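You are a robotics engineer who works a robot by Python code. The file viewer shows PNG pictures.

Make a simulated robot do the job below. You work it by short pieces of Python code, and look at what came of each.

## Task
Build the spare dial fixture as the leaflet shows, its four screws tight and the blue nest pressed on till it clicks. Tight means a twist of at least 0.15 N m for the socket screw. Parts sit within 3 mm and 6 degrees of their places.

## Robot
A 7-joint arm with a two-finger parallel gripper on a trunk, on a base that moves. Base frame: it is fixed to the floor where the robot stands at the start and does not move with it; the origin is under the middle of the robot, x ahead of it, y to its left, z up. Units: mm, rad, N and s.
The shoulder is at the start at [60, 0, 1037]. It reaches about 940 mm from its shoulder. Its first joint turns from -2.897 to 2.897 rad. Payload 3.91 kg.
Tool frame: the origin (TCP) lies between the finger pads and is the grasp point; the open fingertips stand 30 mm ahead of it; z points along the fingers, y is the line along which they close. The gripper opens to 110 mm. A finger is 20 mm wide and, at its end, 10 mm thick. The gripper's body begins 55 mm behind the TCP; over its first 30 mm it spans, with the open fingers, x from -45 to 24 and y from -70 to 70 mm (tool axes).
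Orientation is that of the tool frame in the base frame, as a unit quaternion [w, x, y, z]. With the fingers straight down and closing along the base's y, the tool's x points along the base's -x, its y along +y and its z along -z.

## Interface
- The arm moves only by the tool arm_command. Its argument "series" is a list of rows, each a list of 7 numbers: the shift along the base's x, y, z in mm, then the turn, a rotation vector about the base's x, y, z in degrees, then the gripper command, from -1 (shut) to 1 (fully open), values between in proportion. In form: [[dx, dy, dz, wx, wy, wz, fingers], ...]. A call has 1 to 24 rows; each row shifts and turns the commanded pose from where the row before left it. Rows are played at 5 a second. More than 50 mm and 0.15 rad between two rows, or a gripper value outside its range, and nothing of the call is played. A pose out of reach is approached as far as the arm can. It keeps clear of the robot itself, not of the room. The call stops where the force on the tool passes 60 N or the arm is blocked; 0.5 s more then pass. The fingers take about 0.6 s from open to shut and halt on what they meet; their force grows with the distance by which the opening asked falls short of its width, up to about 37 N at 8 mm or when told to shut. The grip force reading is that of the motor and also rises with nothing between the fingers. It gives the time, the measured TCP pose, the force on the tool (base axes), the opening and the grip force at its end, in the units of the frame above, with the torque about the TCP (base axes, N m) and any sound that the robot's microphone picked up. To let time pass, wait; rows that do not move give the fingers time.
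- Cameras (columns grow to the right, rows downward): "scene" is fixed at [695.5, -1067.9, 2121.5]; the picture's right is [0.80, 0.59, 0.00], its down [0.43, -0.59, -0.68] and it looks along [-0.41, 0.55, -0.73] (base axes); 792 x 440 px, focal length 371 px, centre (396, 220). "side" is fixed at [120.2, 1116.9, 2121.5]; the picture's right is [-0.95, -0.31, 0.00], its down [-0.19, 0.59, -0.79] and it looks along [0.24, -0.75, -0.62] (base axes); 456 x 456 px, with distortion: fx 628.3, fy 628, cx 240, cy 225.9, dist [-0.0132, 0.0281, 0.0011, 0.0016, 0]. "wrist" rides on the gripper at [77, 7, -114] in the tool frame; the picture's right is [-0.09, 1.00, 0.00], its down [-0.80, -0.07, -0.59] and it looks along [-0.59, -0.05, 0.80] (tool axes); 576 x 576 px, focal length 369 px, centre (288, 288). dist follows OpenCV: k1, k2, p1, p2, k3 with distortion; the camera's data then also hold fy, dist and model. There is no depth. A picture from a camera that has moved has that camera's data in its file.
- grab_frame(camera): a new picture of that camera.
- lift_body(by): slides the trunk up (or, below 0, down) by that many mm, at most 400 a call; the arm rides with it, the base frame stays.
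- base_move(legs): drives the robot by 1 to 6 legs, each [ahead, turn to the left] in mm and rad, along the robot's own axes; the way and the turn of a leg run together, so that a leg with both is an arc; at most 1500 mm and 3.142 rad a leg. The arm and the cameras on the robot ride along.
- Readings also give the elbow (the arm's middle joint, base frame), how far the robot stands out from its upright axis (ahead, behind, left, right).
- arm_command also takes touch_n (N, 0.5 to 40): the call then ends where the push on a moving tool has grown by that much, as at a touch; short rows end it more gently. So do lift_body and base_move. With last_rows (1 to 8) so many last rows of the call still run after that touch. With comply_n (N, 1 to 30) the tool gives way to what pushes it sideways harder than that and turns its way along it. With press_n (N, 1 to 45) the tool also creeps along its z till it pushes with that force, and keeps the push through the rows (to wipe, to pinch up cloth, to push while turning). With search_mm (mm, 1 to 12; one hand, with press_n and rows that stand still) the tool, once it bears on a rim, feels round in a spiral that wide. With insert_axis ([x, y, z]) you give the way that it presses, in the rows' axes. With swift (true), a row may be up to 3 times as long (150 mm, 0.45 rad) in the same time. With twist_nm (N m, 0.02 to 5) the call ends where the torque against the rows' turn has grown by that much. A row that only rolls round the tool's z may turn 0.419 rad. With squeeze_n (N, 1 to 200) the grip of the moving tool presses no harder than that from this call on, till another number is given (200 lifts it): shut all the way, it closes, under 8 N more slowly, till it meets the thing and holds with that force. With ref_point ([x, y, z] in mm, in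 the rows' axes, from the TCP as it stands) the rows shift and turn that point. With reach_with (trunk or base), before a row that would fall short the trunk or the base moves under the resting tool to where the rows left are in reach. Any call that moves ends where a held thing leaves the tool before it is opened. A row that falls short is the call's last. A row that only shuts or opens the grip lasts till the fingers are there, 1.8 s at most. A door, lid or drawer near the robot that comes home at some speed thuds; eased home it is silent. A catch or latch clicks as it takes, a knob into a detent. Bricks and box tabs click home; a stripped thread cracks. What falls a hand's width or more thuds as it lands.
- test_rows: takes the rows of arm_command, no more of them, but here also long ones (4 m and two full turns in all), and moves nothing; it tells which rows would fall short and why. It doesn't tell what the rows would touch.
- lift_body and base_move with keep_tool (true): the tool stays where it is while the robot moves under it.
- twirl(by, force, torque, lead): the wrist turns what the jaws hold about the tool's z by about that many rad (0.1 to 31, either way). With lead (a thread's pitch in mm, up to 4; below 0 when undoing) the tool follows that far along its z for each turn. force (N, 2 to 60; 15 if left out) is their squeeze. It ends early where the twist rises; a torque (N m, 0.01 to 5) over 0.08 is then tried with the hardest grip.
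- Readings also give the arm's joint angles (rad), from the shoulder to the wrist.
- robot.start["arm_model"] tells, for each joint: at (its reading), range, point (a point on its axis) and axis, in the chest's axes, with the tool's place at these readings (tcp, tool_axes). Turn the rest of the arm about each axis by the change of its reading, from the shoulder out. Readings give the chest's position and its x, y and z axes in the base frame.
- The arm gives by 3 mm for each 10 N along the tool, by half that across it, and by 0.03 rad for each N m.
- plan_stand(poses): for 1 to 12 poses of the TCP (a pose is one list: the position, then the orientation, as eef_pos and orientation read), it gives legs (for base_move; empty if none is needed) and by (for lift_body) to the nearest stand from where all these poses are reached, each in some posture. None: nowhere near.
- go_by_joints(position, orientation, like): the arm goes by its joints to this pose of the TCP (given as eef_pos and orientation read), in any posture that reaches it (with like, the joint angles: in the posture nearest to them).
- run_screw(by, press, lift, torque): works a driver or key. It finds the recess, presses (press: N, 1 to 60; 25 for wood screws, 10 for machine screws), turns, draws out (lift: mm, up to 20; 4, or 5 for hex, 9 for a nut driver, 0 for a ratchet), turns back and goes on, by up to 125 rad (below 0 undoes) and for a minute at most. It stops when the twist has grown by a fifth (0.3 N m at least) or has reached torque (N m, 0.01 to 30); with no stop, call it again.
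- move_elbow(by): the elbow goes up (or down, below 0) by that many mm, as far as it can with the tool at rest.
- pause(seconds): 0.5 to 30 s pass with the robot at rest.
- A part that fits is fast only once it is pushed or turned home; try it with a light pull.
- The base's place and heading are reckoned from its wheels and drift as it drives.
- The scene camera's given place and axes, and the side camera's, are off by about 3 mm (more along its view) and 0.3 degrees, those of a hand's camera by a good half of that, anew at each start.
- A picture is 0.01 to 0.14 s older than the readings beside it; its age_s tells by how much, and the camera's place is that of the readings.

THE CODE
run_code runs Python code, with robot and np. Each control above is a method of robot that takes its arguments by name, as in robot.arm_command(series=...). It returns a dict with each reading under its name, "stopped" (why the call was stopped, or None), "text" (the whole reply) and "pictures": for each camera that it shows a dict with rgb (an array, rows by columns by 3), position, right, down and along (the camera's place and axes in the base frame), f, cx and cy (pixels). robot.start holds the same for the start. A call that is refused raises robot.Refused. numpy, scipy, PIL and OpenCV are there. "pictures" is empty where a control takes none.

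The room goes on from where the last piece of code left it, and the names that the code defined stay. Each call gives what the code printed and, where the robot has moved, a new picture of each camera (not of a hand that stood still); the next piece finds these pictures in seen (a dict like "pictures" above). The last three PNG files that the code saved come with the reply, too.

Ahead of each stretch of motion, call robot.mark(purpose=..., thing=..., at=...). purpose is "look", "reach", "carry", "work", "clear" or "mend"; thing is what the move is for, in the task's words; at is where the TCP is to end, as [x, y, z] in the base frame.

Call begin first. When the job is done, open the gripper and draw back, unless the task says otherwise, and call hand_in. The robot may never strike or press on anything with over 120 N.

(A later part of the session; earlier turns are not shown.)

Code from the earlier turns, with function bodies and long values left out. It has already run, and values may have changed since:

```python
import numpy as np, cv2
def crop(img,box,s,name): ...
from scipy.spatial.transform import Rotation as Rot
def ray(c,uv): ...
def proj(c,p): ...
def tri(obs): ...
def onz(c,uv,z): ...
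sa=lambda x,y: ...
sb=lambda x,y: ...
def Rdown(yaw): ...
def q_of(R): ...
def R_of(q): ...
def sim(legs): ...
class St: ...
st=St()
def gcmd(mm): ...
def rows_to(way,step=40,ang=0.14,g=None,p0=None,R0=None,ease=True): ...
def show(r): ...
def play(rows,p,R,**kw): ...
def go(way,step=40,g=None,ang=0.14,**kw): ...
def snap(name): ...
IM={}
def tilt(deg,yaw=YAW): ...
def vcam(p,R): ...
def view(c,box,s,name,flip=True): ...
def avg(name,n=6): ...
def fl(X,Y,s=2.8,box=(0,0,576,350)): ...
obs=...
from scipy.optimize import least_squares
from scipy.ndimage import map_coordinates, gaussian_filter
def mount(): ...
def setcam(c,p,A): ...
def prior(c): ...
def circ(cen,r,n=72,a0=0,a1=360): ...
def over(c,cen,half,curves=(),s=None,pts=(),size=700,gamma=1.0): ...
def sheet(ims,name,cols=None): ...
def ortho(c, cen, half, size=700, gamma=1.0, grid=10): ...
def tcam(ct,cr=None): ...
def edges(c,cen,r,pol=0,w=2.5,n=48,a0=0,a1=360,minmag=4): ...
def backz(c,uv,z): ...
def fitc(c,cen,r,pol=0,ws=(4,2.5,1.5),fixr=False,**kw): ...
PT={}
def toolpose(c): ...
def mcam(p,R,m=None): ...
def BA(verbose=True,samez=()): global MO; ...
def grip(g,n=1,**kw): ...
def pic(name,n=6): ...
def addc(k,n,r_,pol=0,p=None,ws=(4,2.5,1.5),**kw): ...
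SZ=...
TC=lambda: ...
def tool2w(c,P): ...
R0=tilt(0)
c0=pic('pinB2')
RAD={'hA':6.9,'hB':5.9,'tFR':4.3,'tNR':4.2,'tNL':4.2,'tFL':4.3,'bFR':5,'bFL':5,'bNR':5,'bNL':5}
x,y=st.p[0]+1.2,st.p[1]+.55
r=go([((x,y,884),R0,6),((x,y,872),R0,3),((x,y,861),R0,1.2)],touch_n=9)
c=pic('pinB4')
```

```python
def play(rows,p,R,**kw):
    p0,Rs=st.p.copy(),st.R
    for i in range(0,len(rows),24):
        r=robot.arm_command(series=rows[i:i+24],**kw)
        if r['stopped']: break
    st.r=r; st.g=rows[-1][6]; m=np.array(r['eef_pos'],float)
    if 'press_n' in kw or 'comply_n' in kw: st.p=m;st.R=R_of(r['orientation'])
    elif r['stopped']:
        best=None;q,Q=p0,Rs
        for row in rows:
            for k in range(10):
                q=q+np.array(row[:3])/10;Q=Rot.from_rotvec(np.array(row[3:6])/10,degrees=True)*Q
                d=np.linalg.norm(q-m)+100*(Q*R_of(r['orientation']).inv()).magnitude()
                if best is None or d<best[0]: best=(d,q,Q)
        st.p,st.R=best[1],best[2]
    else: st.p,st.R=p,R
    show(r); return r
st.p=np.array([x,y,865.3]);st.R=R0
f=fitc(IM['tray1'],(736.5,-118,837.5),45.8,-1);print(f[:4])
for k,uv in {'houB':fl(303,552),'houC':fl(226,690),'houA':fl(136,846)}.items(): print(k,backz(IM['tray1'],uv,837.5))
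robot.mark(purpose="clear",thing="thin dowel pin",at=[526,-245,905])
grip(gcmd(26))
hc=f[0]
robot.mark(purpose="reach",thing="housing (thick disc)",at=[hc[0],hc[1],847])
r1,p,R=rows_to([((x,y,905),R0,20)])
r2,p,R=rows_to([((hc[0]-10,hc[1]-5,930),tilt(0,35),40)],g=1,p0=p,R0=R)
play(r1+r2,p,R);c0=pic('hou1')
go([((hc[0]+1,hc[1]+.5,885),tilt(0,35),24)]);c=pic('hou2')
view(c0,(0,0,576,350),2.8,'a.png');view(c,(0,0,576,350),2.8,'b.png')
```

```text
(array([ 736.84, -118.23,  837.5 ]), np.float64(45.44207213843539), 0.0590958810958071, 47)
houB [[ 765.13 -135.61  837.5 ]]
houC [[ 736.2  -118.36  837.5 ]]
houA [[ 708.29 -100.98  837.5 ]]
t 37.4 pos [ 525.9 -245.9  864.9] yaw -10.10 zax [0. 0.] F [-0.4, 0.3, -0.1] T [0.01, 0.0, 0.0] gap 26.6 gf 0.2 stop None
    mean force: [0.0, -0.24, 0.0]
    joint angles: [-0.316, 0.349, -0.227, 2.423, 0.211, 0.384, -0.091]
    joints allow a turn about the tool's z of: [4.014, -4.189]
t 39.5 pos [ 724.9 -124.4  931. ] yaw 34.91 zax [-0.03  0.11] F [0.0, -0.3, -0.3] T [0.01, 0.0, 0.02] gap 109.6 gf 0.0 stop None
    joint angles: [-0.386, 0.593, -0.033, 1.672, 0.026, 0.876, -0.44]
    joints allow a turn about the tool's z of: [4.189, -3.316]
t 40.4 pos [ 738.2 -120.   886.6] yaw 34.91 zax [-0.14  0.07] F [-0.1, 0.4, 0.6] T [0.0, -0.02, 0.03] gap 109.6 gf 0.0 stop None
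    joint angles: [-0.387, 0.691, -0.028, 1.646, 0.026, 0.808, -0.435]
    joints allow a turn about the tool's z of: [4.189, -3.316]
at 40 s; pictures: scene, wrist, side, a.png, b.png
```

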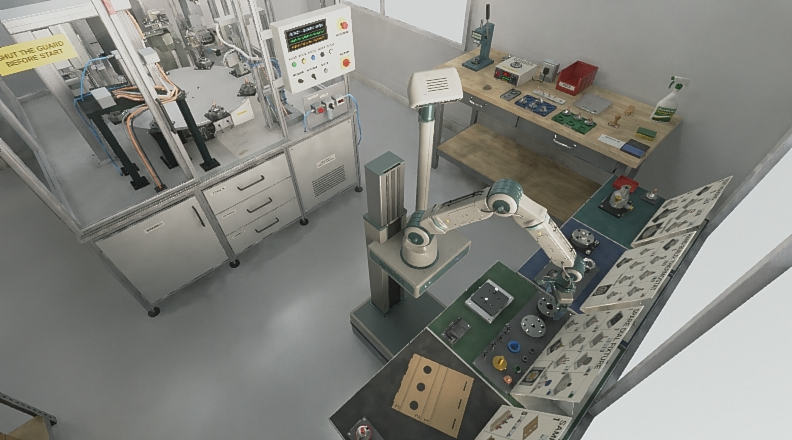

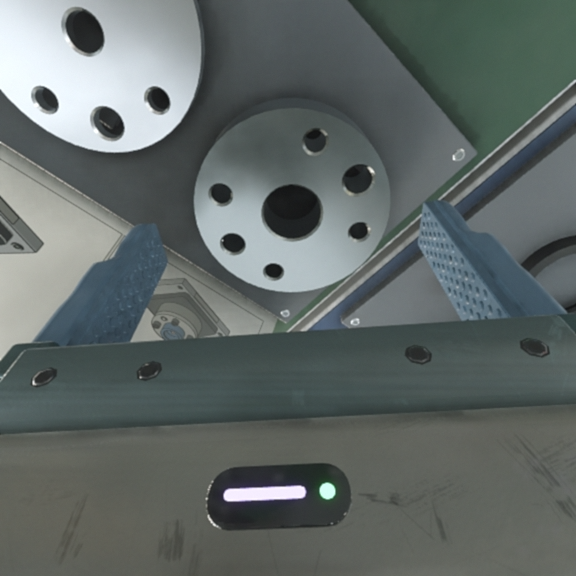

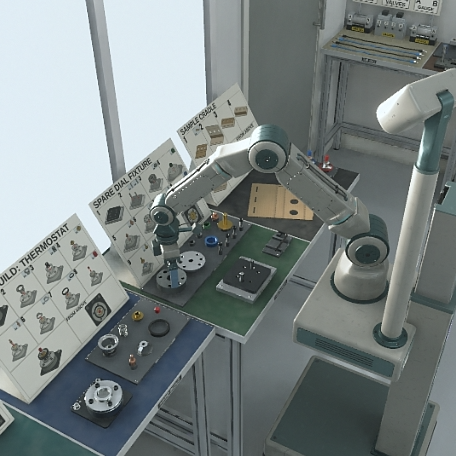

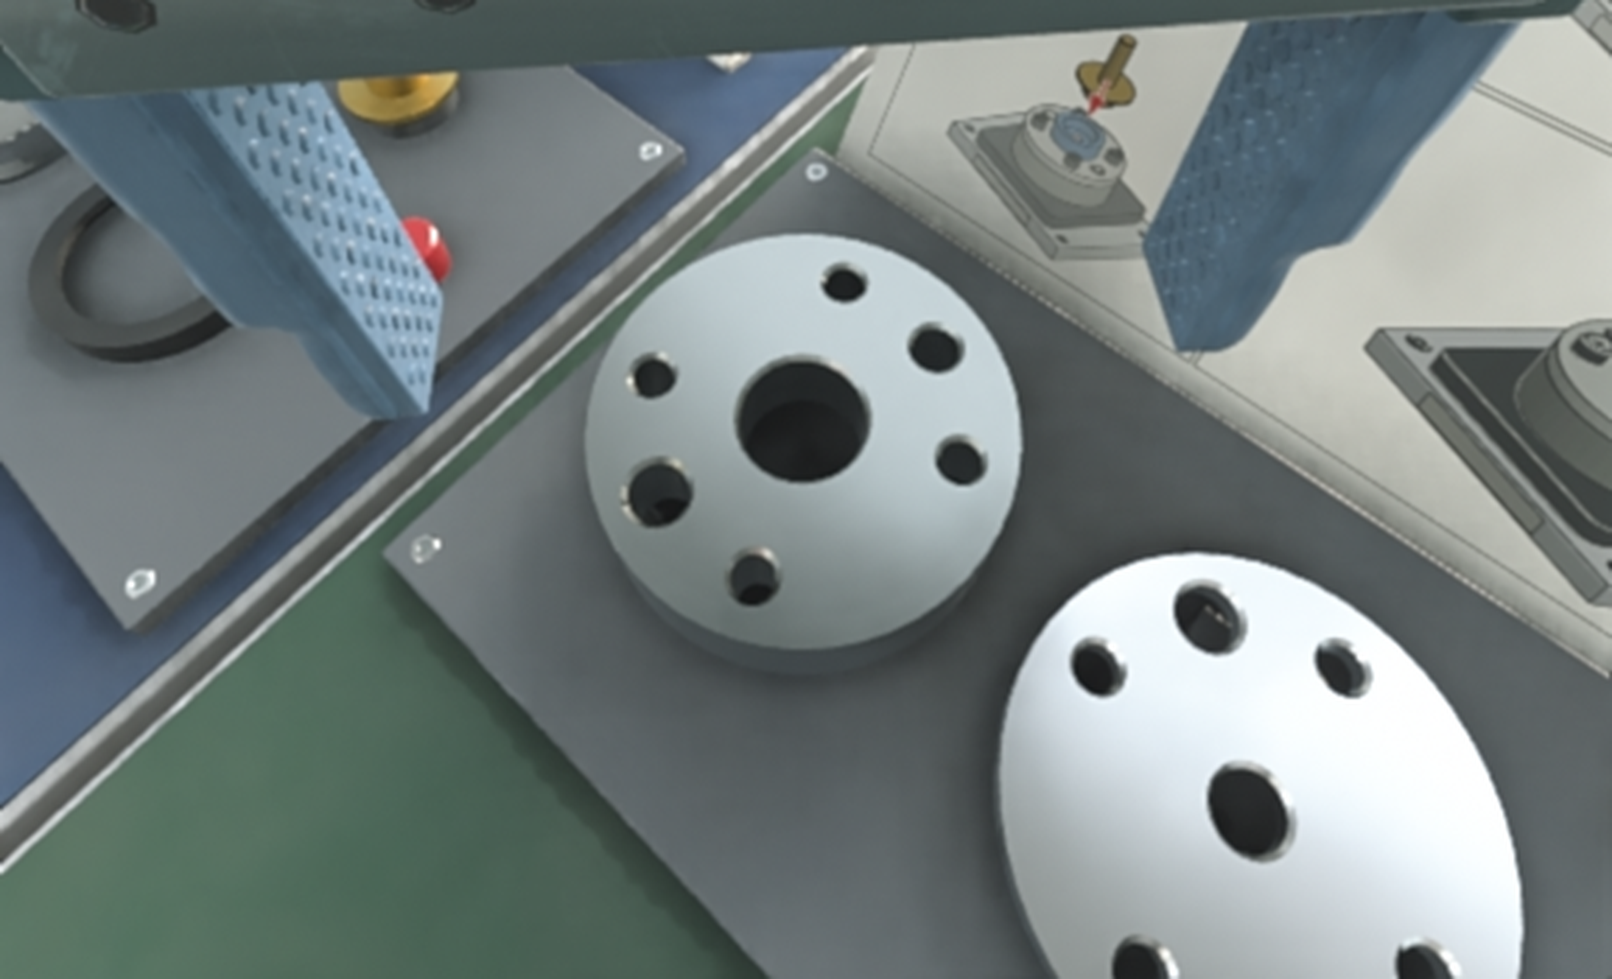

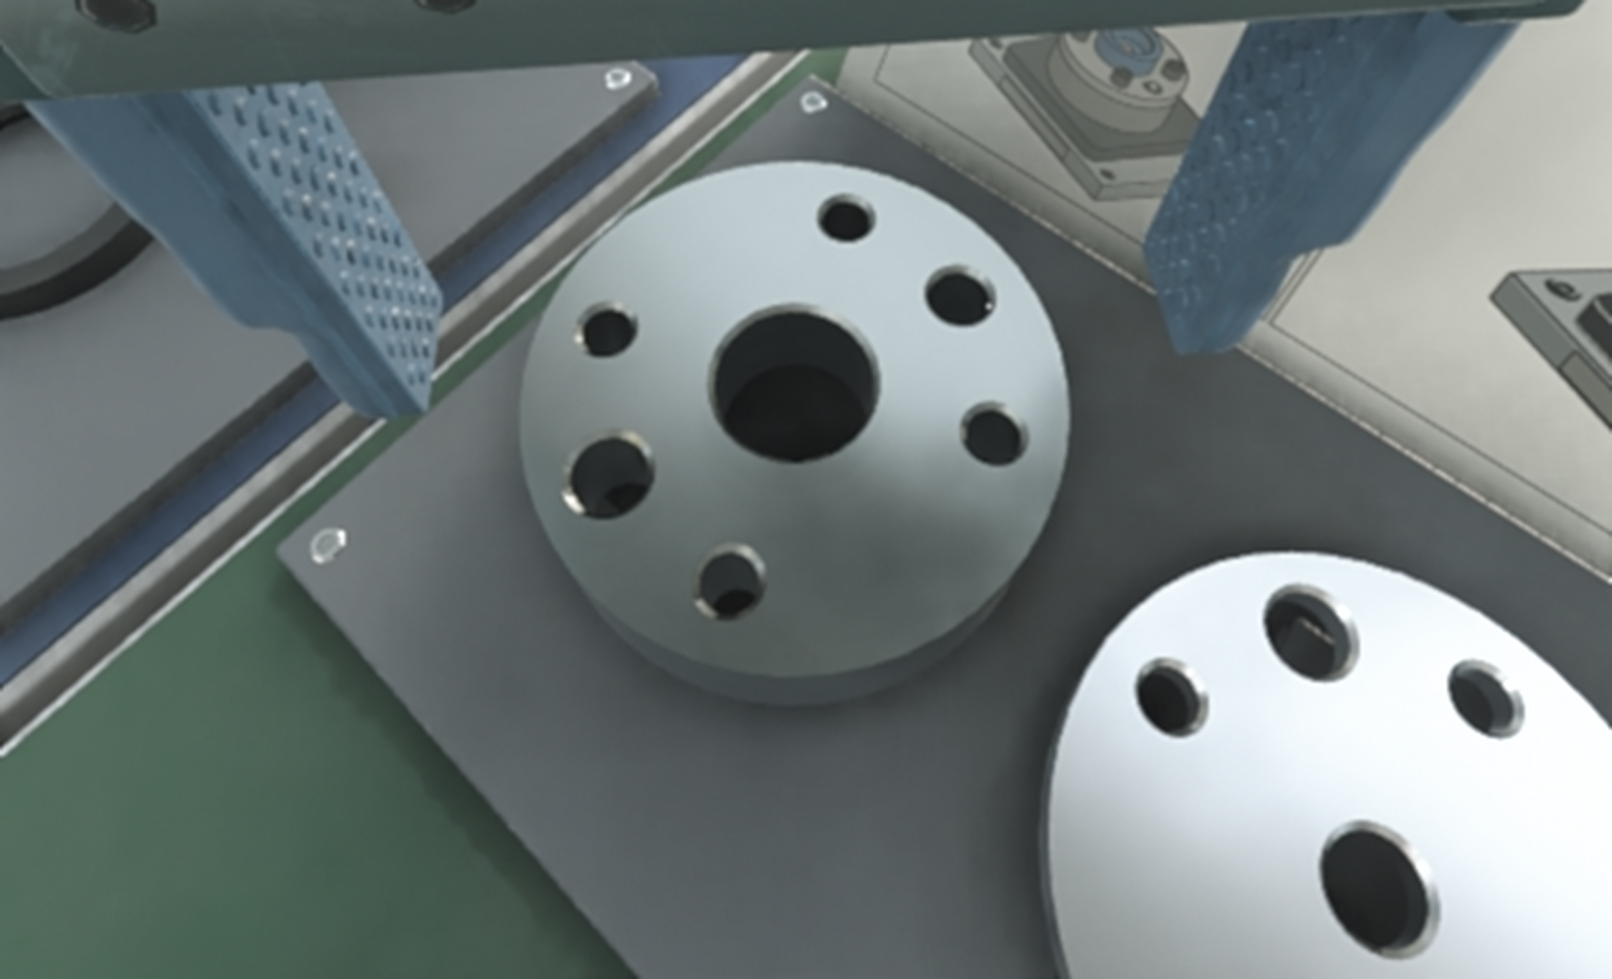

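```python
def fito(c,cen,r,ws=(4,2.5),n=48,th=10,a0=0,a1=360):
    cen=np.array(cen,float)
    if 'sm' not in c: c['sm']=[gaussian_filter(c['rgb'][...,k].astype(float),.5) for k in range(3)]
    G=np.mean(c['sm'],0)
    for w in ws:
        q=proj(c,circ(cen,r,n,a0,a1));nn=proj(c,circ(cen,r+.1,n,a0,a1))-q;nn/=np.linalg.norm(nn,axis=1)[:,None]
        s=np.arange(w+1,-w,-.1);e=[]
        for a,b in zip(q,nn):
            if not(6<a[0]<570 and 6<a[1]<328): continue
            L=a+s[:,None]*b;I=map_coordinates(G,[L[:,1]-.5,L[:,0]-.5],order=3,prefilter=False)
            g=abs(np.gradient(I))*10;k=[i for i in range(5,len(s)-1) if g[i]>th and g[i]>=g[i-1] and g[i]>=g[i+1] and g[i]>.3*g.max()]
            if k: e.append(L[k[0]])
        if len(e)<8: return None
        e=np.array(e);Q=backz(c,e,cen[2])[:,:2]
        so=least_squares(lambda x:np.linalg.norm(Q-x[:2],axis=1)-x[2],[*cen[:2],r],loss='cauchy',f_scale=.15)
        cen=np.array([*so.x[:2],cen[2]]);r=so.x[2]
    return cen,r,float(np.median(abs(so.fun))),len(e),e
HOLES={'A':(0,7),'B':(180,6),'1':(-45,5),'2':(-135,5),'3':(45,5),'4':(135,5)}
def disc(c,cen,ang,rc,R=45.6,verbose=False,skip=''):
    cen=np.array(cen,float);out={}
    for k,(a,r_) in {**HOLES,'C':(None,rc)}.items():
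        if k in skip: continue
        m=np.zeros(2) if a is None else 33*np.array([np.cos(np.radians(a)),np.sin(np.radians(a))])
        p=cen+Rot.from_euler('z',ang,degrees=True).apply([*m,0]);f=fito(c,p,r_)
        if f and f[3]>30:
            out[k]=(m,f[0])
            if verbose: print('   ',k,f[0],'r %.2f res %.2f n %d'%f[1:4])
    M=np.array([complex(*v[0]) for v in out.values()]);Q=np.array([complex(*v[1][:2]) for v in out.values()])
    (a,b),*_=np.linalg.lstsq(np.c_[M,np.ones(len(M))],Q,rcond=None)
    f=fitc(c,[b.real,b.imag,cen[2]],R,0)
    print(c.get('name'),'centre %.2f %.2f ang %.2f scale %.4f res'%(b.real,b.imag,np.degrees(np.angle(a)),abs(a)),abs(a*M+b-Q),'rim',f and f[:2])
    return np.array([b.real,b.imag,cen[2]]),np.degrees(np.angle(a)),out
obs['hou3']=obs.pop('hou4')
for n in ['tray1','hou1','hou2']:
    _,_,o=disc(IM[n],(736.6,-118.3,837.5),148.7,14,verbose=n=='hou2')
    for k,v in o.items(): obs.setdefault('hou'+k,{})[n]=proj(IM[n],v[1])
for n in ['way1','tray1','tray2','pinA1','pinA2','hou1','hou2']:
    _,_,o=disc(IM[n],(717,-223.3,823),29.7,7.5,verbose=n=='hou2')
    for k,v in o.items(): obs.setdefault('cov'+k,{})[n]=proj(IM[n],v[1])
obs['bolt3']={'hou1':fl(425,549),'hou2':fl(327,546),'plate1':fl(113,289)}
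obs['bolt4']={'hou1':fl(816,172),'hou2':fl(813,102),'tray1':fl(148,474)}
SZ[4]+=['bolt3','bolt4'];SZ.append(['hou'+k for k in 'ABC1234'])
BA(samez=SZ)
```

```text
tray1 centre 736.42 -118.54 ang 148.56 scale 1.0131 res [0.82 0.57 0.17 0.07 0.48 0.37 0.28] rim (array([ 736.84, -118.21,  837.5 ]), np.float64(45.451784370988776))
hou1 centre 735.74 -118.74 ang 149.17 scale 1.0179 res [0.39 0.27 0.25 0.39 0.57 0.05 0.3 ] rim (array([ 736.01, -118.49,  837.5 ]), np.float64(45.40879906234637))
    B [ 764.88 -136.93  837.5 ] r 6.20 res 0.02 n 43
    1 [728.36 -86.49 837.5 ] r 5.41 res 0.04 n 33
    2 [ 769.38 -111.52  837.5 ] r 5.36 res 0.05 n 46
    3 [ 703.88 -127.94  837.5 ] r 5.07 res 0.14 n 42
    4 [ 744.34 -152.49  837.5 ] r 5.47 res 0.03 n 42
    C [ 736.38 -119.51  837.5 ] r 14.41 res 0.03 n 44
hou2 centre 736.39 -119.57 ang 148.80 scale 1.0230 res [0.41 0.29 0.21 0.42 0.18 0.05] rim (array([ 736.35, -119.52,  837.5 ]), np.float64(45.593929268217394))
way1 centre 716.75 -223.66 ang 29.56 scale 1.0135 res [0.19 0.59 0.26 0.55 0.38 0.25 0.38] rim (array([ 716.98, -223.11,  823.  ]), np.float64(45.74056821598395))
tray1 centre 716.68 -223.32 ang 29.35 scale 1.0121 res [0.3  0.11 0.48 0.21 0.37 0.58 0.27] rim (array([ 717.22, -223.32,  823.  ]), np.float64(45.48512354448957))
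tray2 centre 717.08 -223.20 ang 29.77 scale 1.0066 res [0.11 0.38 0.43 0.2  0.37] rim (array([ 717.1 , -223.14,  823.  ]), np.float64(45.379773116141465))
pinA1 centre 717.02 -223.27 ang 29.94 scale 1.0089 res [0.05 0.32 0.19 0.35 0.31] rim (array([ 717.05, -223.07,  823.  ]), np.float64(45.37569448311896))
pinA2 centre 717.07 -223.08 ang 29.58 scale 1.0186 res [0.01 0.01 0.02] rim (array([ 717.12, -223.12,  823.  ]), np.float64(45.3205523903521))
hou1 centre 716.30 -223.56 ang 29.68 scale 1.0142 res [0.34 0.17 0.19 0.02] rim (array([ 716.37, -223.42,  823.  ]), np.float64(45.321757308362336))
    A [ 745.39 -208.53  823.  ] r 7.22 res 0.02 n 43
    1 [ 748.96 -233.08  823.  ] r 4.76 res 0.20 n 48
    3 [ 725.51 -192.45  823.  ] r 5.45 res 0.03 n 41
    C [ 716.51 -224.13  823.  ] r 7.24 res 0.17 n 48
hou2 centre 716.69 -224.37 ang 29.46 scale 1.0031 res [0.46 0.41 0.06 0.31] rim (array([ 716.59, -224.77,  823.  ]), np.float64(45.35712820501488))
hou1 [ 726.11 -125.22  930.7 ] [ 0.48 -0.12 -0.07  0.02 -0.   -0.03]
hou2 [ 737.59 -119.96  885.75] [ 0.02  0.86 -0.22 -0.01 -0.03  0.03]
leafL [ 722.93 -214.91 1047.74] [-0.12 -0.07  0.11 -0.01  0.01 -0.01]
pinA1 [ 749.51 -315.33  890.76] [-0.13 -0.63 -0.46 -0.01  0.01 -0.01]
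pinA2 [ 748.93 -315.33  857.39] [ 0.08 -0.7   0.21 -0.02  0.01  0.07]
pinA4 [ 536.63 -181.16  865.86] [-0.27 -0.12  0.03 -0.    0.   -0.02]
pinA5 [ 536.22 -182.33  904.37] [-0.03 -0.07 -0.04 -0.   -0.    0.  ]
pinB1 [ 741.27 -359.52  890.92] [ 0.2   0.2  -0.04  0.04 -0.01 -0.04]
pinB2 [ 741.98 -359.14  858.23] [-0.26  0.2   0.83  0.02  0.01  0.  ]
pinB3 [ 523.92 -246.89  890.43] [-0.28 -0.05  0.1   0.   -0.01 -0.01]
plate1 [ 558.4  -225.    948.92] [ 0.14 -0.21 -0.02  0.01 -0.01  0.  ]
plate2 [ 537.41 -181.7   898.54] [ 0.04  0.05 -0.29 -0.    0.02  0.01]
tray1 [ 726.68 -260.5   998.97] [ 0.42 -0.3  -0.16 -0.01 -0.01  0.03]
tray2 [ 739.1  -326.12  938.27] [-0.31  0.45 -0.04  0.    0.01 -0.01]
way1 [ 558.33 -430.63 1068.87] [0.01 0.53 0.05 0.02 0.01 0.01]
mount [-2.09 -1.5   2.75 -0.22  0.03 -0.06] +- [0.36 0.2  0.61 0.06 0.08 0.05] finger [ 9.5   0.83 29.68] cost 105.08748516733996 248
pinA [ 749.86 -314.8   850.5 ] [0.42 0.23 0.8 ] [0.0, 0.1, 0.2, 0.6, 0.1]
pinB [ 741.7  -359.14  850.48] [0.41 0.28 0.79] [0.2, 0.2, 0.3, 0.3, 0.9, 0.3, 0.5]
covC [ 716.95 -223.4   822.62] [0.35 0.22 0.73] [0.5, 0.6, 1.1, 0.5, 0.2, 0.4, 0.5]
cov1 [ 749.44 -232.3   822.62] [0.38 0.22 0.73] [0.3, 0.4, 0.3, 0.3, 0.0, 0.3, 0.3, 0.4]
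cov2 [ 708.1  -255.82  822.59] [0.35 0.2  0.73] [0.2, 0.7, 0.5, 0.4, 0.2, 0.3, 0.6]
covA [ 745.71 -207.16  822.69] [0.39 0.24 0.73] [0.4, 0.2, 0.5, 0.6, 0.1, 1.1]
covB [ 688.25 -239.69  822.63] [0.36 0.25 0.73] [0.3, 0.8, 0.4]
gold [ 674.7  -428.32  865.91] [0.39 0.43 0.86] [0.7, 0.1, 0.6]
cop [ 722.81 -463.1   833.  ] [0.49 0.57 1.01] [0.7, 0.5, 0.1]
bolt [ 736.79 -498.52  807.42] [0.51 0.54 0.83] [0.3, 0.5, 0.2]
s1 [ 646.4  -301.23  850.98] [0.36 0.29 0.73] [0.3, 1.1]
s2 [ 638.23 -346.51  851.01] [0.36 0.28 0.73] [0.1, 0.4, 0.5]
s3 [ 629.91 -391.85  851.03] [0.37 0.32 0.73] [0.3, 0.1, 0.4]
blue [ 690.92 -339.48  821.41] [0.34 0.22 0.75] [0.3, 0.2, 0.2, 0.0, 0.1, 0.1, 0.1]
cov [ 717.13 -223.48  822.92] [0.36 0.24 0.82] [0.4, 0.2, 0.0, 0.1]
cov3 [ 725.68 -191.42  822.59] [0.37 0.24 0.73] [0.3, 0.7, 0.3, 0.7, 0.8, 0.4]
cov4 [ 685.06 -214.24  822.61] [0.39 0.3  0.73] [0.4, 0.2]
goldD [ 674.54 -428.04  822.77] [0.37 0.42 0.91] [0.1, 0.2, 0.2, 0.1, 0.3]
copD [ 722.4  -462.45  820.5 ] [0.46 0.56 0.97] [0.2, 0.1, 0.1, 0.3, 0.2]
hA [ 536.43 -181.46  826.96] [0.38 0.27 0.88] [0.2, 0.2]
hB [ 524.93 -246.31  826.96] [0.36 0.3  0.88] [0.1, 0.3, 0.9, 0.4]
tFR [ 549.78 -241.4   826.94] [0.4  0.28 0.88] [0.2, 0.6, 0.5, 0.1]
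tNR [ 503.29 -232.57  826.96] [0.32 0.27 0.87] [0.2, 0.4, 0.4, 1.1, 0.5]
tNL [ 511.65 -186.37  826.94] [0.33 0.24 0.87] [0.2, 0.7, 1.1, 0.7, 0.2]
bFR [ 565.36 -290.36  816.37] [0.37 0.27 0.79] [0.4, 0.3, 0.2, 0.5, 0.7]
bFL [ 590.03 -154.6   816.37] [0.43 0.28 0.8 ] [0.2, 0.3, 0.2]
bNR [ 470.93 -273.12  816.37] [0.32 0.31 0.8 ] [0.1, 0.7, 0.2, 0.3, 0.3]
bolt2 [ 602.42 -473.37  807.42] [0.51 0.51 0.83] [0.4, 0.4]
s4 [ 622.01 -436.87  851.02] [0.46 0.4  0.73] [0.1, 0.1]
houA [ 708.05 -101.67  837.92] [0.44 0.36 0.86] [0.1, 1.3, 0.9]
tFL [ 558.57 -195.11  826.95] [0.42 0.24 0.88] [0.2, 1.1, 0.3]
bNL [ 495.87 -137.44  816.38] [0.33 0.29 0.8 ] [0.8, 0.3, 0.0, 0.2]
hou3 [ 703.72 -127.08  837.9 ] [0.39 0.29 0.86] [0.2, 0.1, 1.1, 0.7]
houB [ 764.73 -135.93  837.92] [0.49 0.29 0.86] [0.4, 0.1, 0.3]
hou1 [728.26 -86.29 837.91] [0.44 0.38 0.86] [0.2, 0.7, 0.7]
hou2 [ 769.04 -110.8   837.91] [0.51 0.34 0.86] [0.4, 0.2, 0.2]
hou4 [ 744.24 -151.49  837.91] [0.44 0.27 0.86] [0.4, 0.4, 0.2]
houC [ 736.31 -118.78  837.91] [0.44 0.31 0.86] [0.4, 0.3, 0.0]
bolt3 [678.45 -54.4  807.43] [0.4  0.42 0.83] [0.4, 0.4, 0.2]
bolt4 [812.94 -78.48 807.42] [0.59 0.42 0.83] [0.3, 0.2, 0.6]
at 40 s; pictures: none, as the robot has not moved
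```

```python
x,y=st.p[0]-1.0,st.p[1]+1.3;R1=tilt(0,35)
go([((x,y,846),R1,14)])
grip(-1);c0=pic('hou3')
robot.mark(purpose="carry",thing="housing (thick disc)",at=[531,-214,860])
R2=tilt(0,35-(148.8-79.9))
go([((x,y,866),R1,10),((x-25,y-12,905),tilt(0,28),25),((545,-219,915),tilt(0,-30),35),((532,-213,902),R2,10)])
c=pic('hou4')
view(c0,(0,0,576,350),2.8,'a.png');view(c,(0,0,576,350),2.8,'b.png')
```

```text
t 41.4 pos [ 736.3 -117.5  846. ] yaw 34.91 zax [-0.14  0.07] F [-0.2, 0.5, 0.9] T [-0.02, -0.01, 0.01] gap 109.6 gf 0.0 stop None
    joint angles: [-0.387, 0.754, -0.024, 1.662, 0.026, 0.728, -0.431]
    joints allow a turn about the tool's z of: [4.189, -3.316]
t 42.3 pos [ 736.5 -117.5  846.2] yaw 34.91 zax [-0.14  0.07] F [-0.2, -0.2, 0.4] T [-0.2, -0.18, -0.08] gap 89.8 gf 37.3 stop None
    mean force: [0.09, -0.03, 0.66]
    joint angles: [-0.386, 0.754, -0.023, 1.662, 0.026, 0.73, -0.431]
    joints allow a turn about the tool's z of: [4.189, -3.316]
t 45.6 pos [ 531.6 -212.9  902.7] yaw -33.61 zax [-0.03 -0.11] F [-0.6, -0.2, -9.5] T [0.0, -0.01, 0.01] gap 89.8 gf 37.5 stop None
    joint angles: [-0.538, 0.264, -0.36, 2.391, 0.185, 0.508, 0.442]
    joints allow a turn about the tool's z of: [3.491, -4.712]
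at 46 s; pictures: scene, wrist, side, a.png, b.png
```

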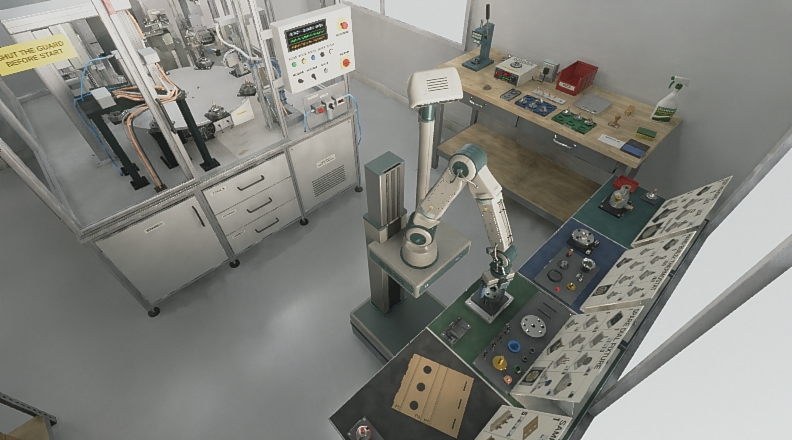

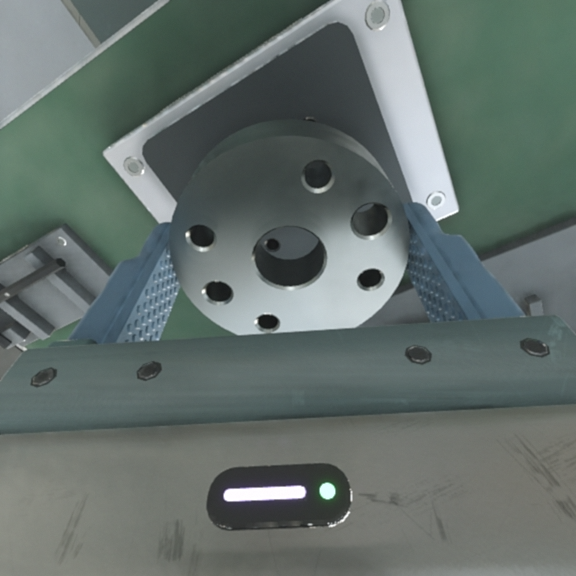

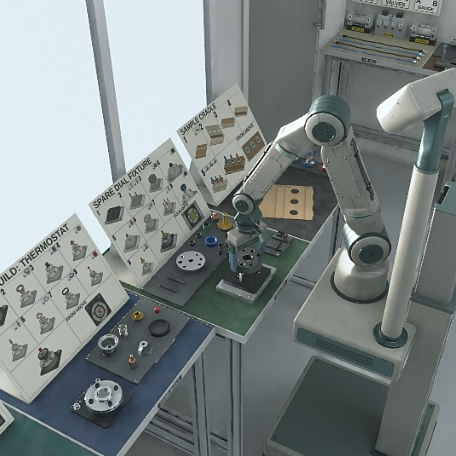

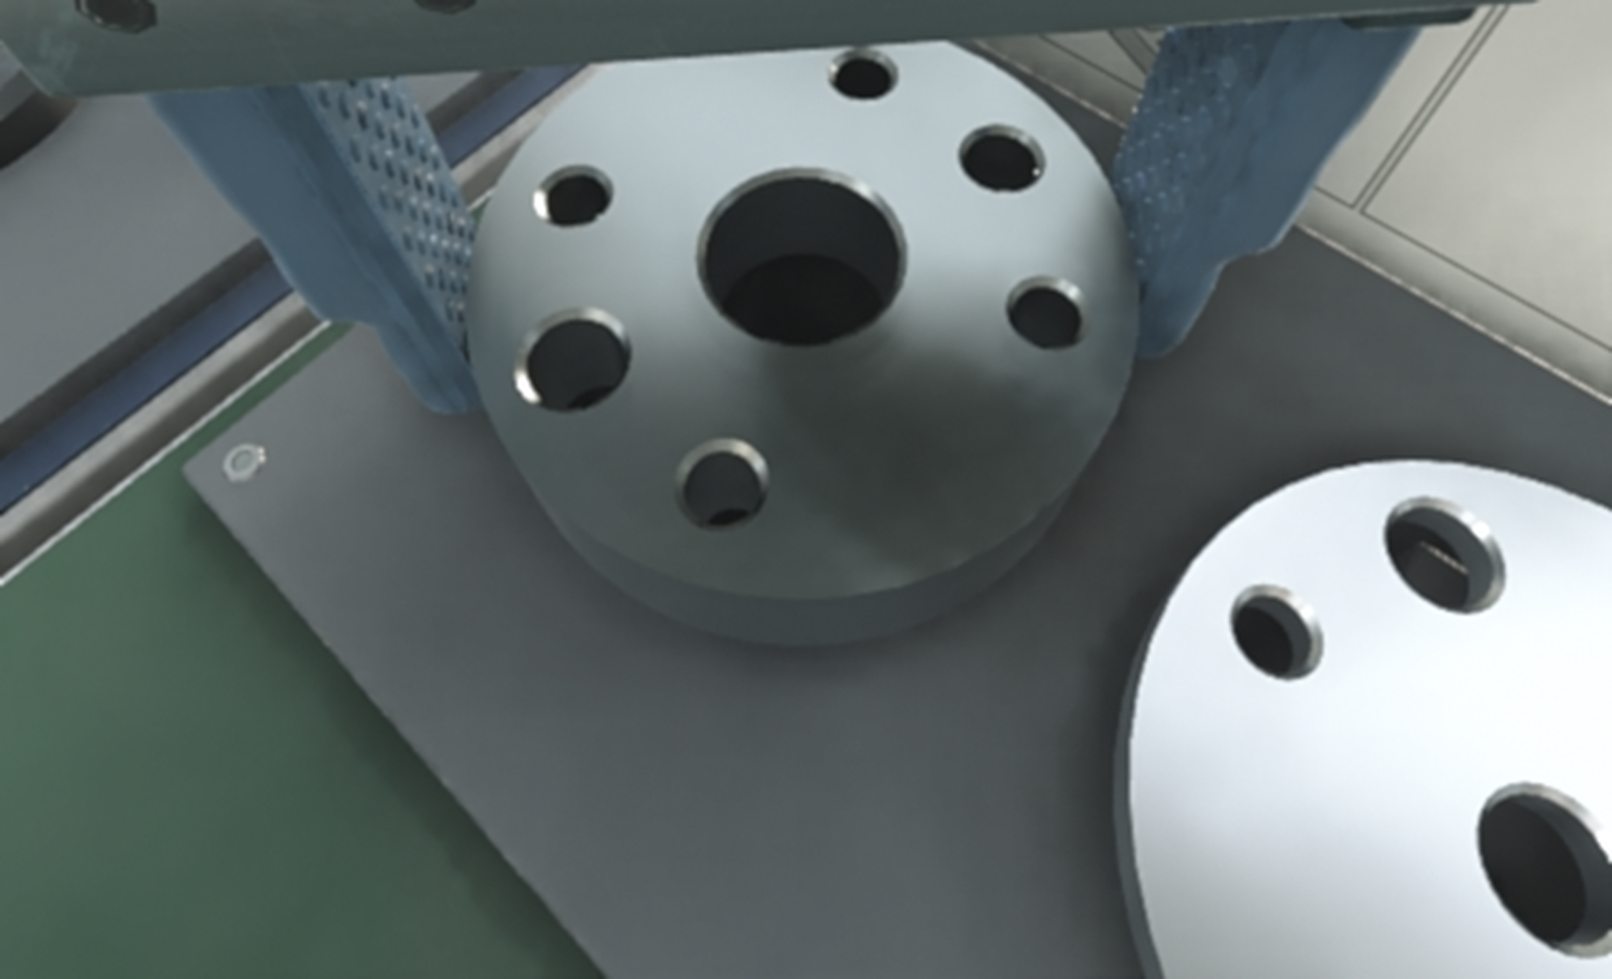

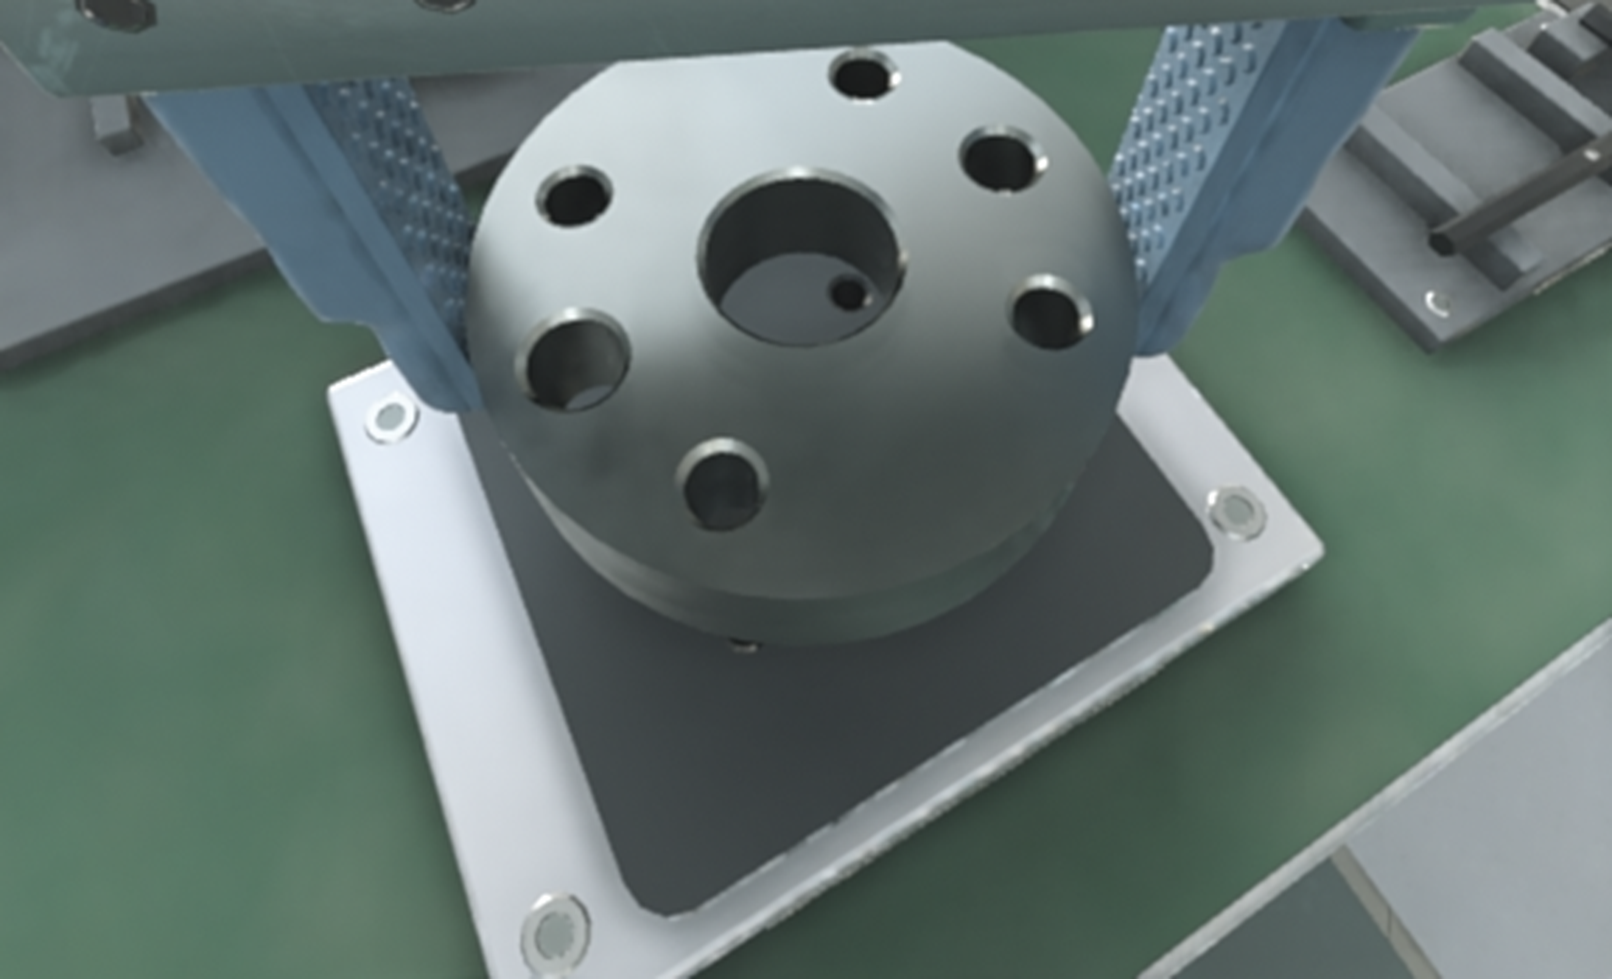

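```python
def loc(n,uvs=None):
    # refine one picture's pose against known points
    c=IM[n];p0,Ra=toolpose(c)
    if uvs:
        for k,uv in uvs.items(): obs.setdefault(k,{})[n]=uv
    ks=[k for k in obs if n in obs[k] and k in PT];Pw=np.array([PT[k] for k in ks]);uv=np.array([obs[k][n] for k in ks])
    ps=lambda d:(p0+d[:3],Rot.from_rotvec(d[3:],degrees=True)*Ra)
    s=least_squares(lambda d:np.r_[d/[.5,.5,.5,.06,.06,.06],((proj(mcam(*ps(d)),Pw)-uv)/.35).ravel()],np.zeros(6),loss='soft_l1',f_scale=2)
    c['tp']=ps(s.x);c.update(mcam(*c['tp']));print(n,'true',c['tp'][0],'corr',s.x,'res',dict(zip(ks,np.round(np.linalg.norm(proj(c,Pw)-uv,axis=1),1).tolist())),'true-cmd',c['tp'][0]-c['cp'])
    return c['tp'][0]
def bolts(n,ks=('bFL','bFR','bNR','bNL')):
    for k in ks: addc(k,n,5.5,0,ws=(2.2,1.5,1.2))
    return loc(n)
_,_,o=disc(IM['hou3'],(717,-223.3,822.7),29.7,7.5,skip='B24')
p3=loc('hou3',{**{'cov'+k:proj(IM['hou3'],v[1]) for k,v in o.items()},'bolt3':fl(243,462)})
disc(IM['hou3'],(736.5,-118,837.9),148.8,14)
p4=bolts('hou4',('bFL','bNR','bNL'))
hz=837.9+p4[2]-p3[2]
hcen,hang,o=disc(IM['hou4'],(p4[0],p4[1],hz),80,14.3,verbose=True)
def plate():
    M={'hA':0,'hB':180,'tFL':-45,'tFR':-135,'tNL':45,'tNR':135}
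    m=np.array([33*np.exp(1j*np.radians(a)) for a in M.values()]);q=np.array([complex(*PT[k][:2]) for k in M])
    (a,b),*_=np.linalg.lstsq(np.c_[m,np.ones(6)],q,rcond=None);print('plate',b,np.degrees(np.angle(a)),abs(a),abs(a*m+b-q))
    B=np.array([PT[k] for k in ('bFL','bNL','bFR','bNR')]);d=B[0]+B[1]-B[2]-B[3];print('bolts',B.mean(0),np.degrees(np.arctan2(d[1],d[0])))
plate()
c=IM['hou4']
sheet([over(c,(290,220),130,[circ(hcen,45.6),circ(hcen-[0,0,24],46),circ(hcen-[0,0,23],13.4)],size=1200)],'a.png')
for n in ['pinB3','pinB4','pinA5']: print(n,fitc(IM[n],(536.4,-181.4,858.7),4.9,-1,ws=(2,1.5))[:4])
```

```text
hou3 centre 716.83 -223.17 ang 29.42 scale 1.0144 res [0.18 0.18 0.14] rim (array([ 716.96, -223.09,  822.7 ]), np.float64(45.291169326414085))
hou3 true [ 736.12 -118.4   846.12] corr [ 0.06 -0.52 -0.49  0.02 -0.    0.03] res {'covC': 0.7, 'covA': 0.2, 'cov3': 1.0, 'bolt3': 0.1} true-cmd [-0.72 -1.97  0.12]
hou3 centre 735.96 -118.43 ang 148.67 scale 1.0118 res [0.26 0.28 0.23 0.1  0.22 0.02] rim (array([ 735.96, -118.46,  837.9 ]), np.float64(45.13140650151208))
   bFL hou4 [ 590.87 -154.84  816.37] r 5.44 res 0.10 n 34
   bNR hou4 [ 471.13 -272.88  816.37] r 4.97 res 0.09 n 41
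   bNL hou4 [ 496.07 -136.94  816.38] r 5.49 res 0.04 n 35
hou4 true [ 530.8  -213.89  902.61] corr [-0.16 -0.23 -0.32 -0.02  0.01  0.05] res {'bFL': 1.1, 'bNR': 0.2, 'bNL': 0.5} true-cmd [-1.2  -0.89  0.61]
    A [ 536.17 -181.1   894.38] r 7.36 res 0.07 n 36
    B [ 525.15 -246.49  894.38] r 6.20 res 0.04 n 40
    1 [ 558.14 -194.38  894.38] r 5.39 res 0.03 n 48
    3 [ 511.29 -186.34  894.38] r 5.58 res 0.02 n 34
    4 [ 503.2  -233.28  894.38] r 5.53 res 0.04 n 37
    C [ 530.59 -213.75  894.38] r 14.39 res 0.04 n 37
hou4 centre 530.65 -213.77 ang 80.34 scale 1.0133 res [0.31 0.27 0.22 0.16 0.24 0.06] rim (array([ 530.72, -213.82,  894.38]), np.float64(45.09443168772882))
plate (530.775122067755-213.8682638311169j) 79.5912618806374 1.008019947839183 [0.46 0.32 0.43 0.19 0.27 0.21]
bolts [ 530.55 -213.88  816.37] 79.6420663092141
pinB3 (array([ 535.28, -181.31,  858.7 ]), np.float64(4.715984428823146), 0.14331327877942268, 24)
pinB4 (array([ 536.94, -181.04,  858.7 ]), np.float64(4.956005688945345), 0.058788247812558314, 38)
pinA5 (array([ 537.47, -181.43,  858.7 ]), np.float64(4.9792033300117), 0.04320296228432863, 41)
at 46 s; pictures: a.png
```

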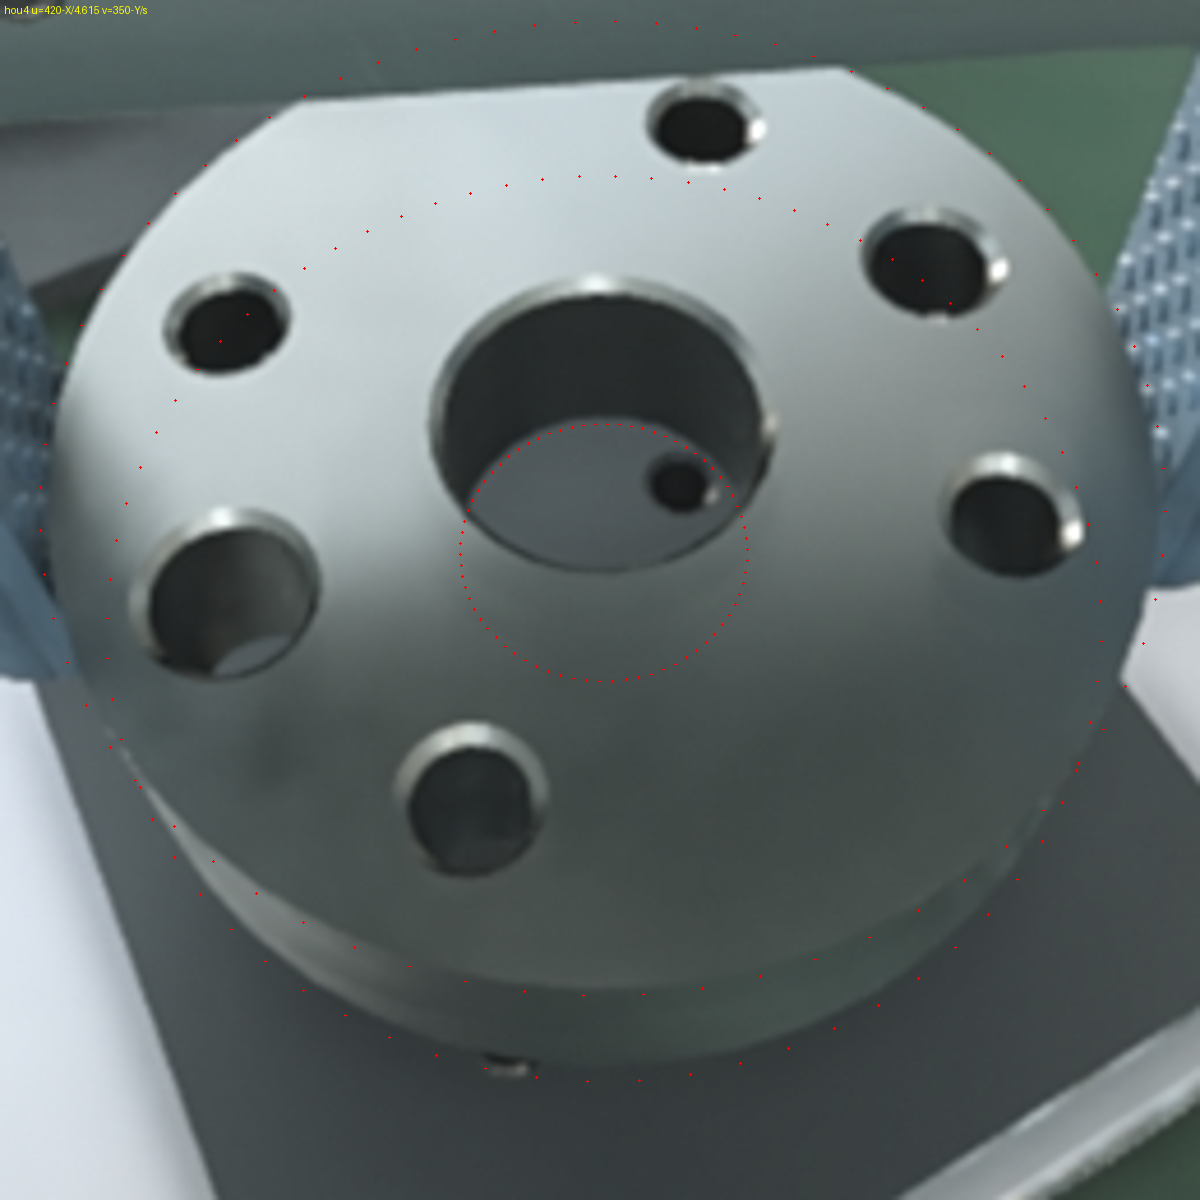

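```python
x,y=st.p[0]+.2,st.p[1]-.1;R2=Rot.from_euler('z',-.6,degrees=True)*R2
r=go([((x,y,892),R2,5),((x,y,882),R2,2),((x,y,861),R2,4),((x,y,852),R2,1.2)],touch_n=16)
c=pic('hou5');view(c,(0,0,576,350),2.8,'a.png')
```

```text
t 50.1 pos [ 531.1 -213.1  859.2] yaw -34.80 zax [ 0.11 -0.03] F [-1.5, -0.3, 7.7] T [0.59, -0.41, 0.03] gap 89.9 gf 37.0 stop None
    joint angles: [-0.456, 0.387, -0.278, 2.407, 0.29, 0.372, 0.36]
    joints allow a turn about the tool's z of: [3.491, -4.712]
at 50 s; pictures: scene, wrist, side, a.png
```

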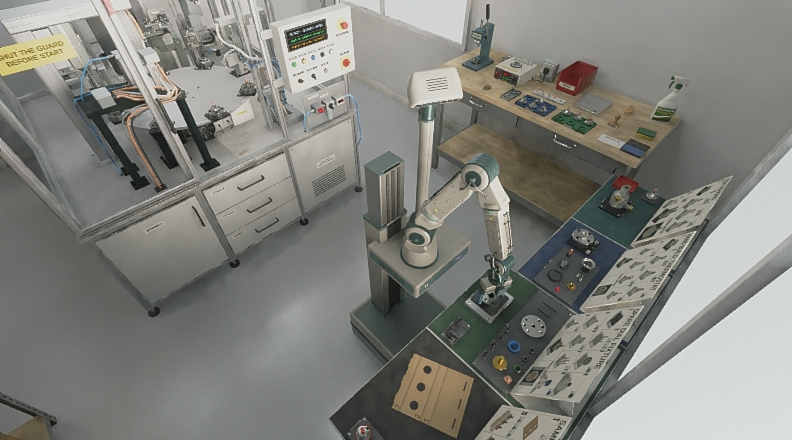

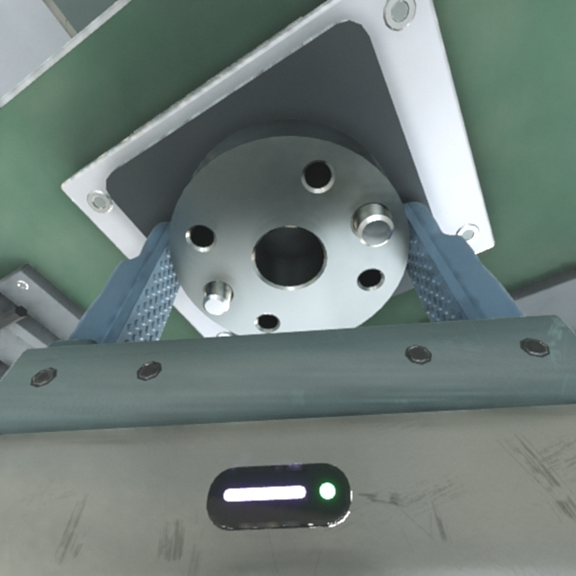

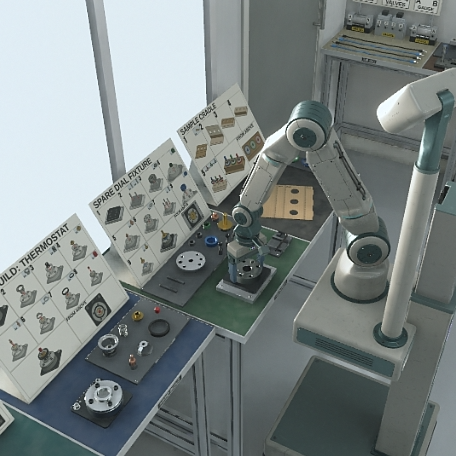

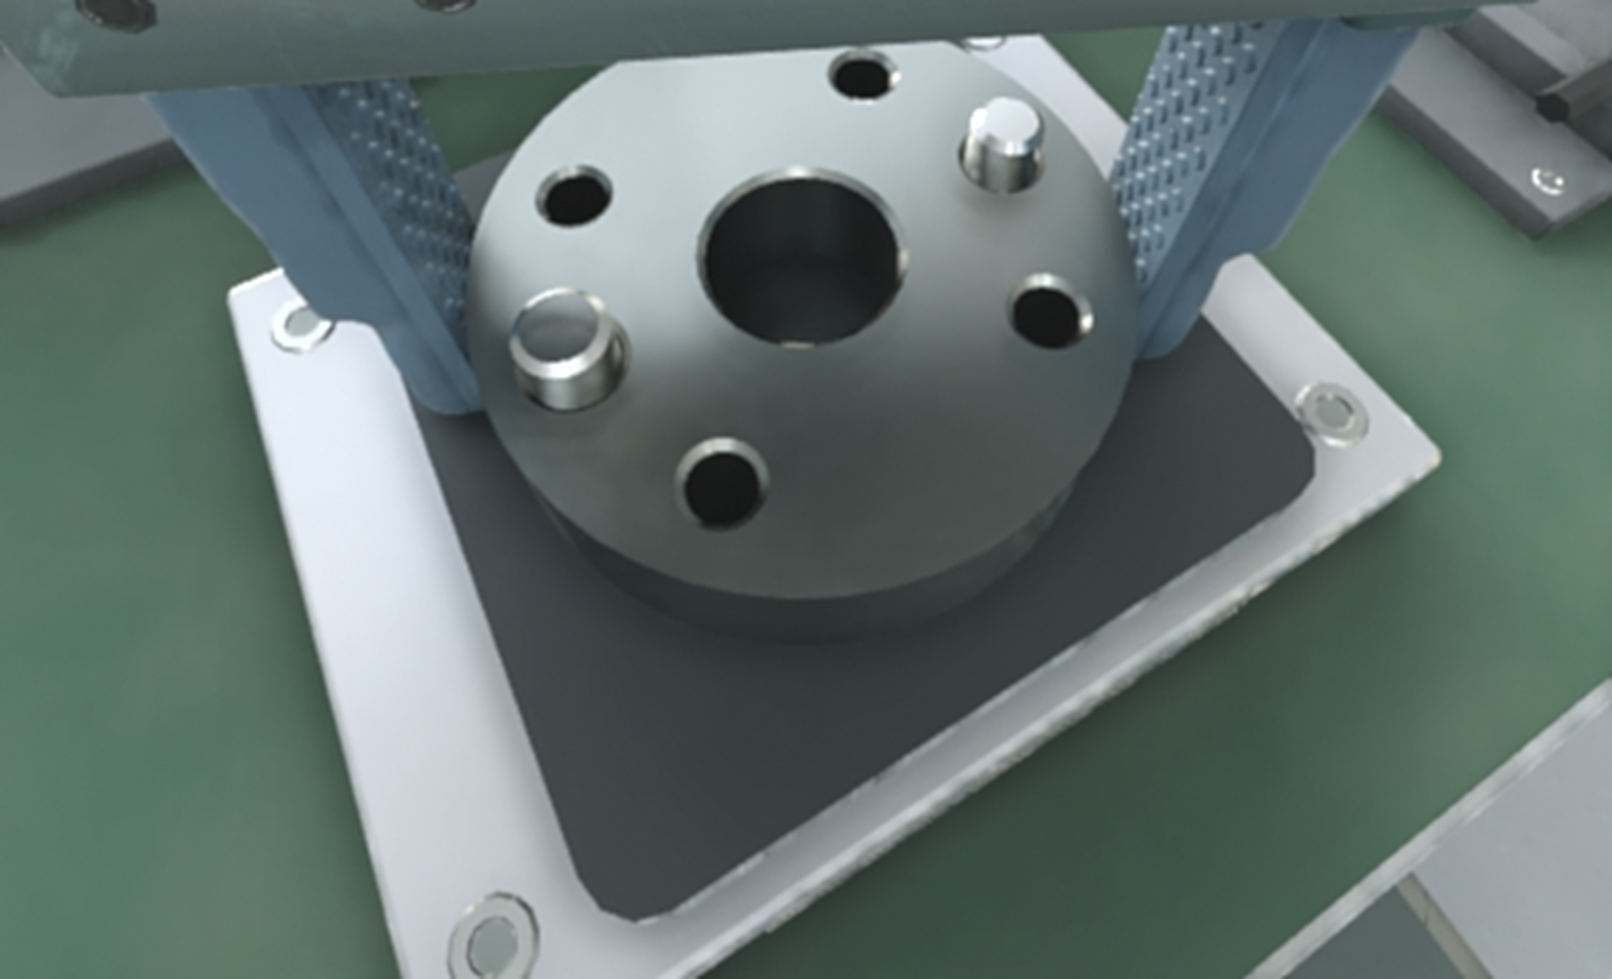

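```python
bolts('hou5',('bNR','bNL'))
g0=np.array([733,-408,822.])
sheet([over(IM[n],g0,h,size=520,gamma=.8) for n,h in [('pinB2',45),('pinB1',40),('pinA2',45),('tray2',35),('tray1',30),('way1',22)]],'a.png',3)
sheet([over(IM[n],PT['copD'],h,size=520,gamma=.8) for n,h in [('pinB2',45),('pinB1',40),('pinA1',45),('tray2',35),('tray1',30),('way1',22)]],'b.png',3)
sheet([over(IM['leafR'],(212,295),20,size=520),over(IM['leafR'],(250,248),40,size=520),over(IM['leafL2'],(355,232),20,size=520),over(IM['leafL2'],(402,192),35,size=520),over(IM['leafL2'],(280,198),35,size=520),over(IM['leafR'],(238,140),45,size=520)],'c.png',3)
```

```text
bNR hou5 [ 470.88 -273.48  816.37] r 4.88 res 0.09 n 47
   bNL hou5 [ 495.92 -137.26  816.38] r 5.49 res 0.04 n 25
hou5 true [ 531.14 -214.43  858.39] corr [ 0.04 -0.06 -0.5   0.   -0.01 -0.  ] res {'bNR': 0.1, 'bNL': 0.1} true-cmd [-1.06 -1.33  6.39]
at 50 s; pictures: a.png, b.png, c.png
```

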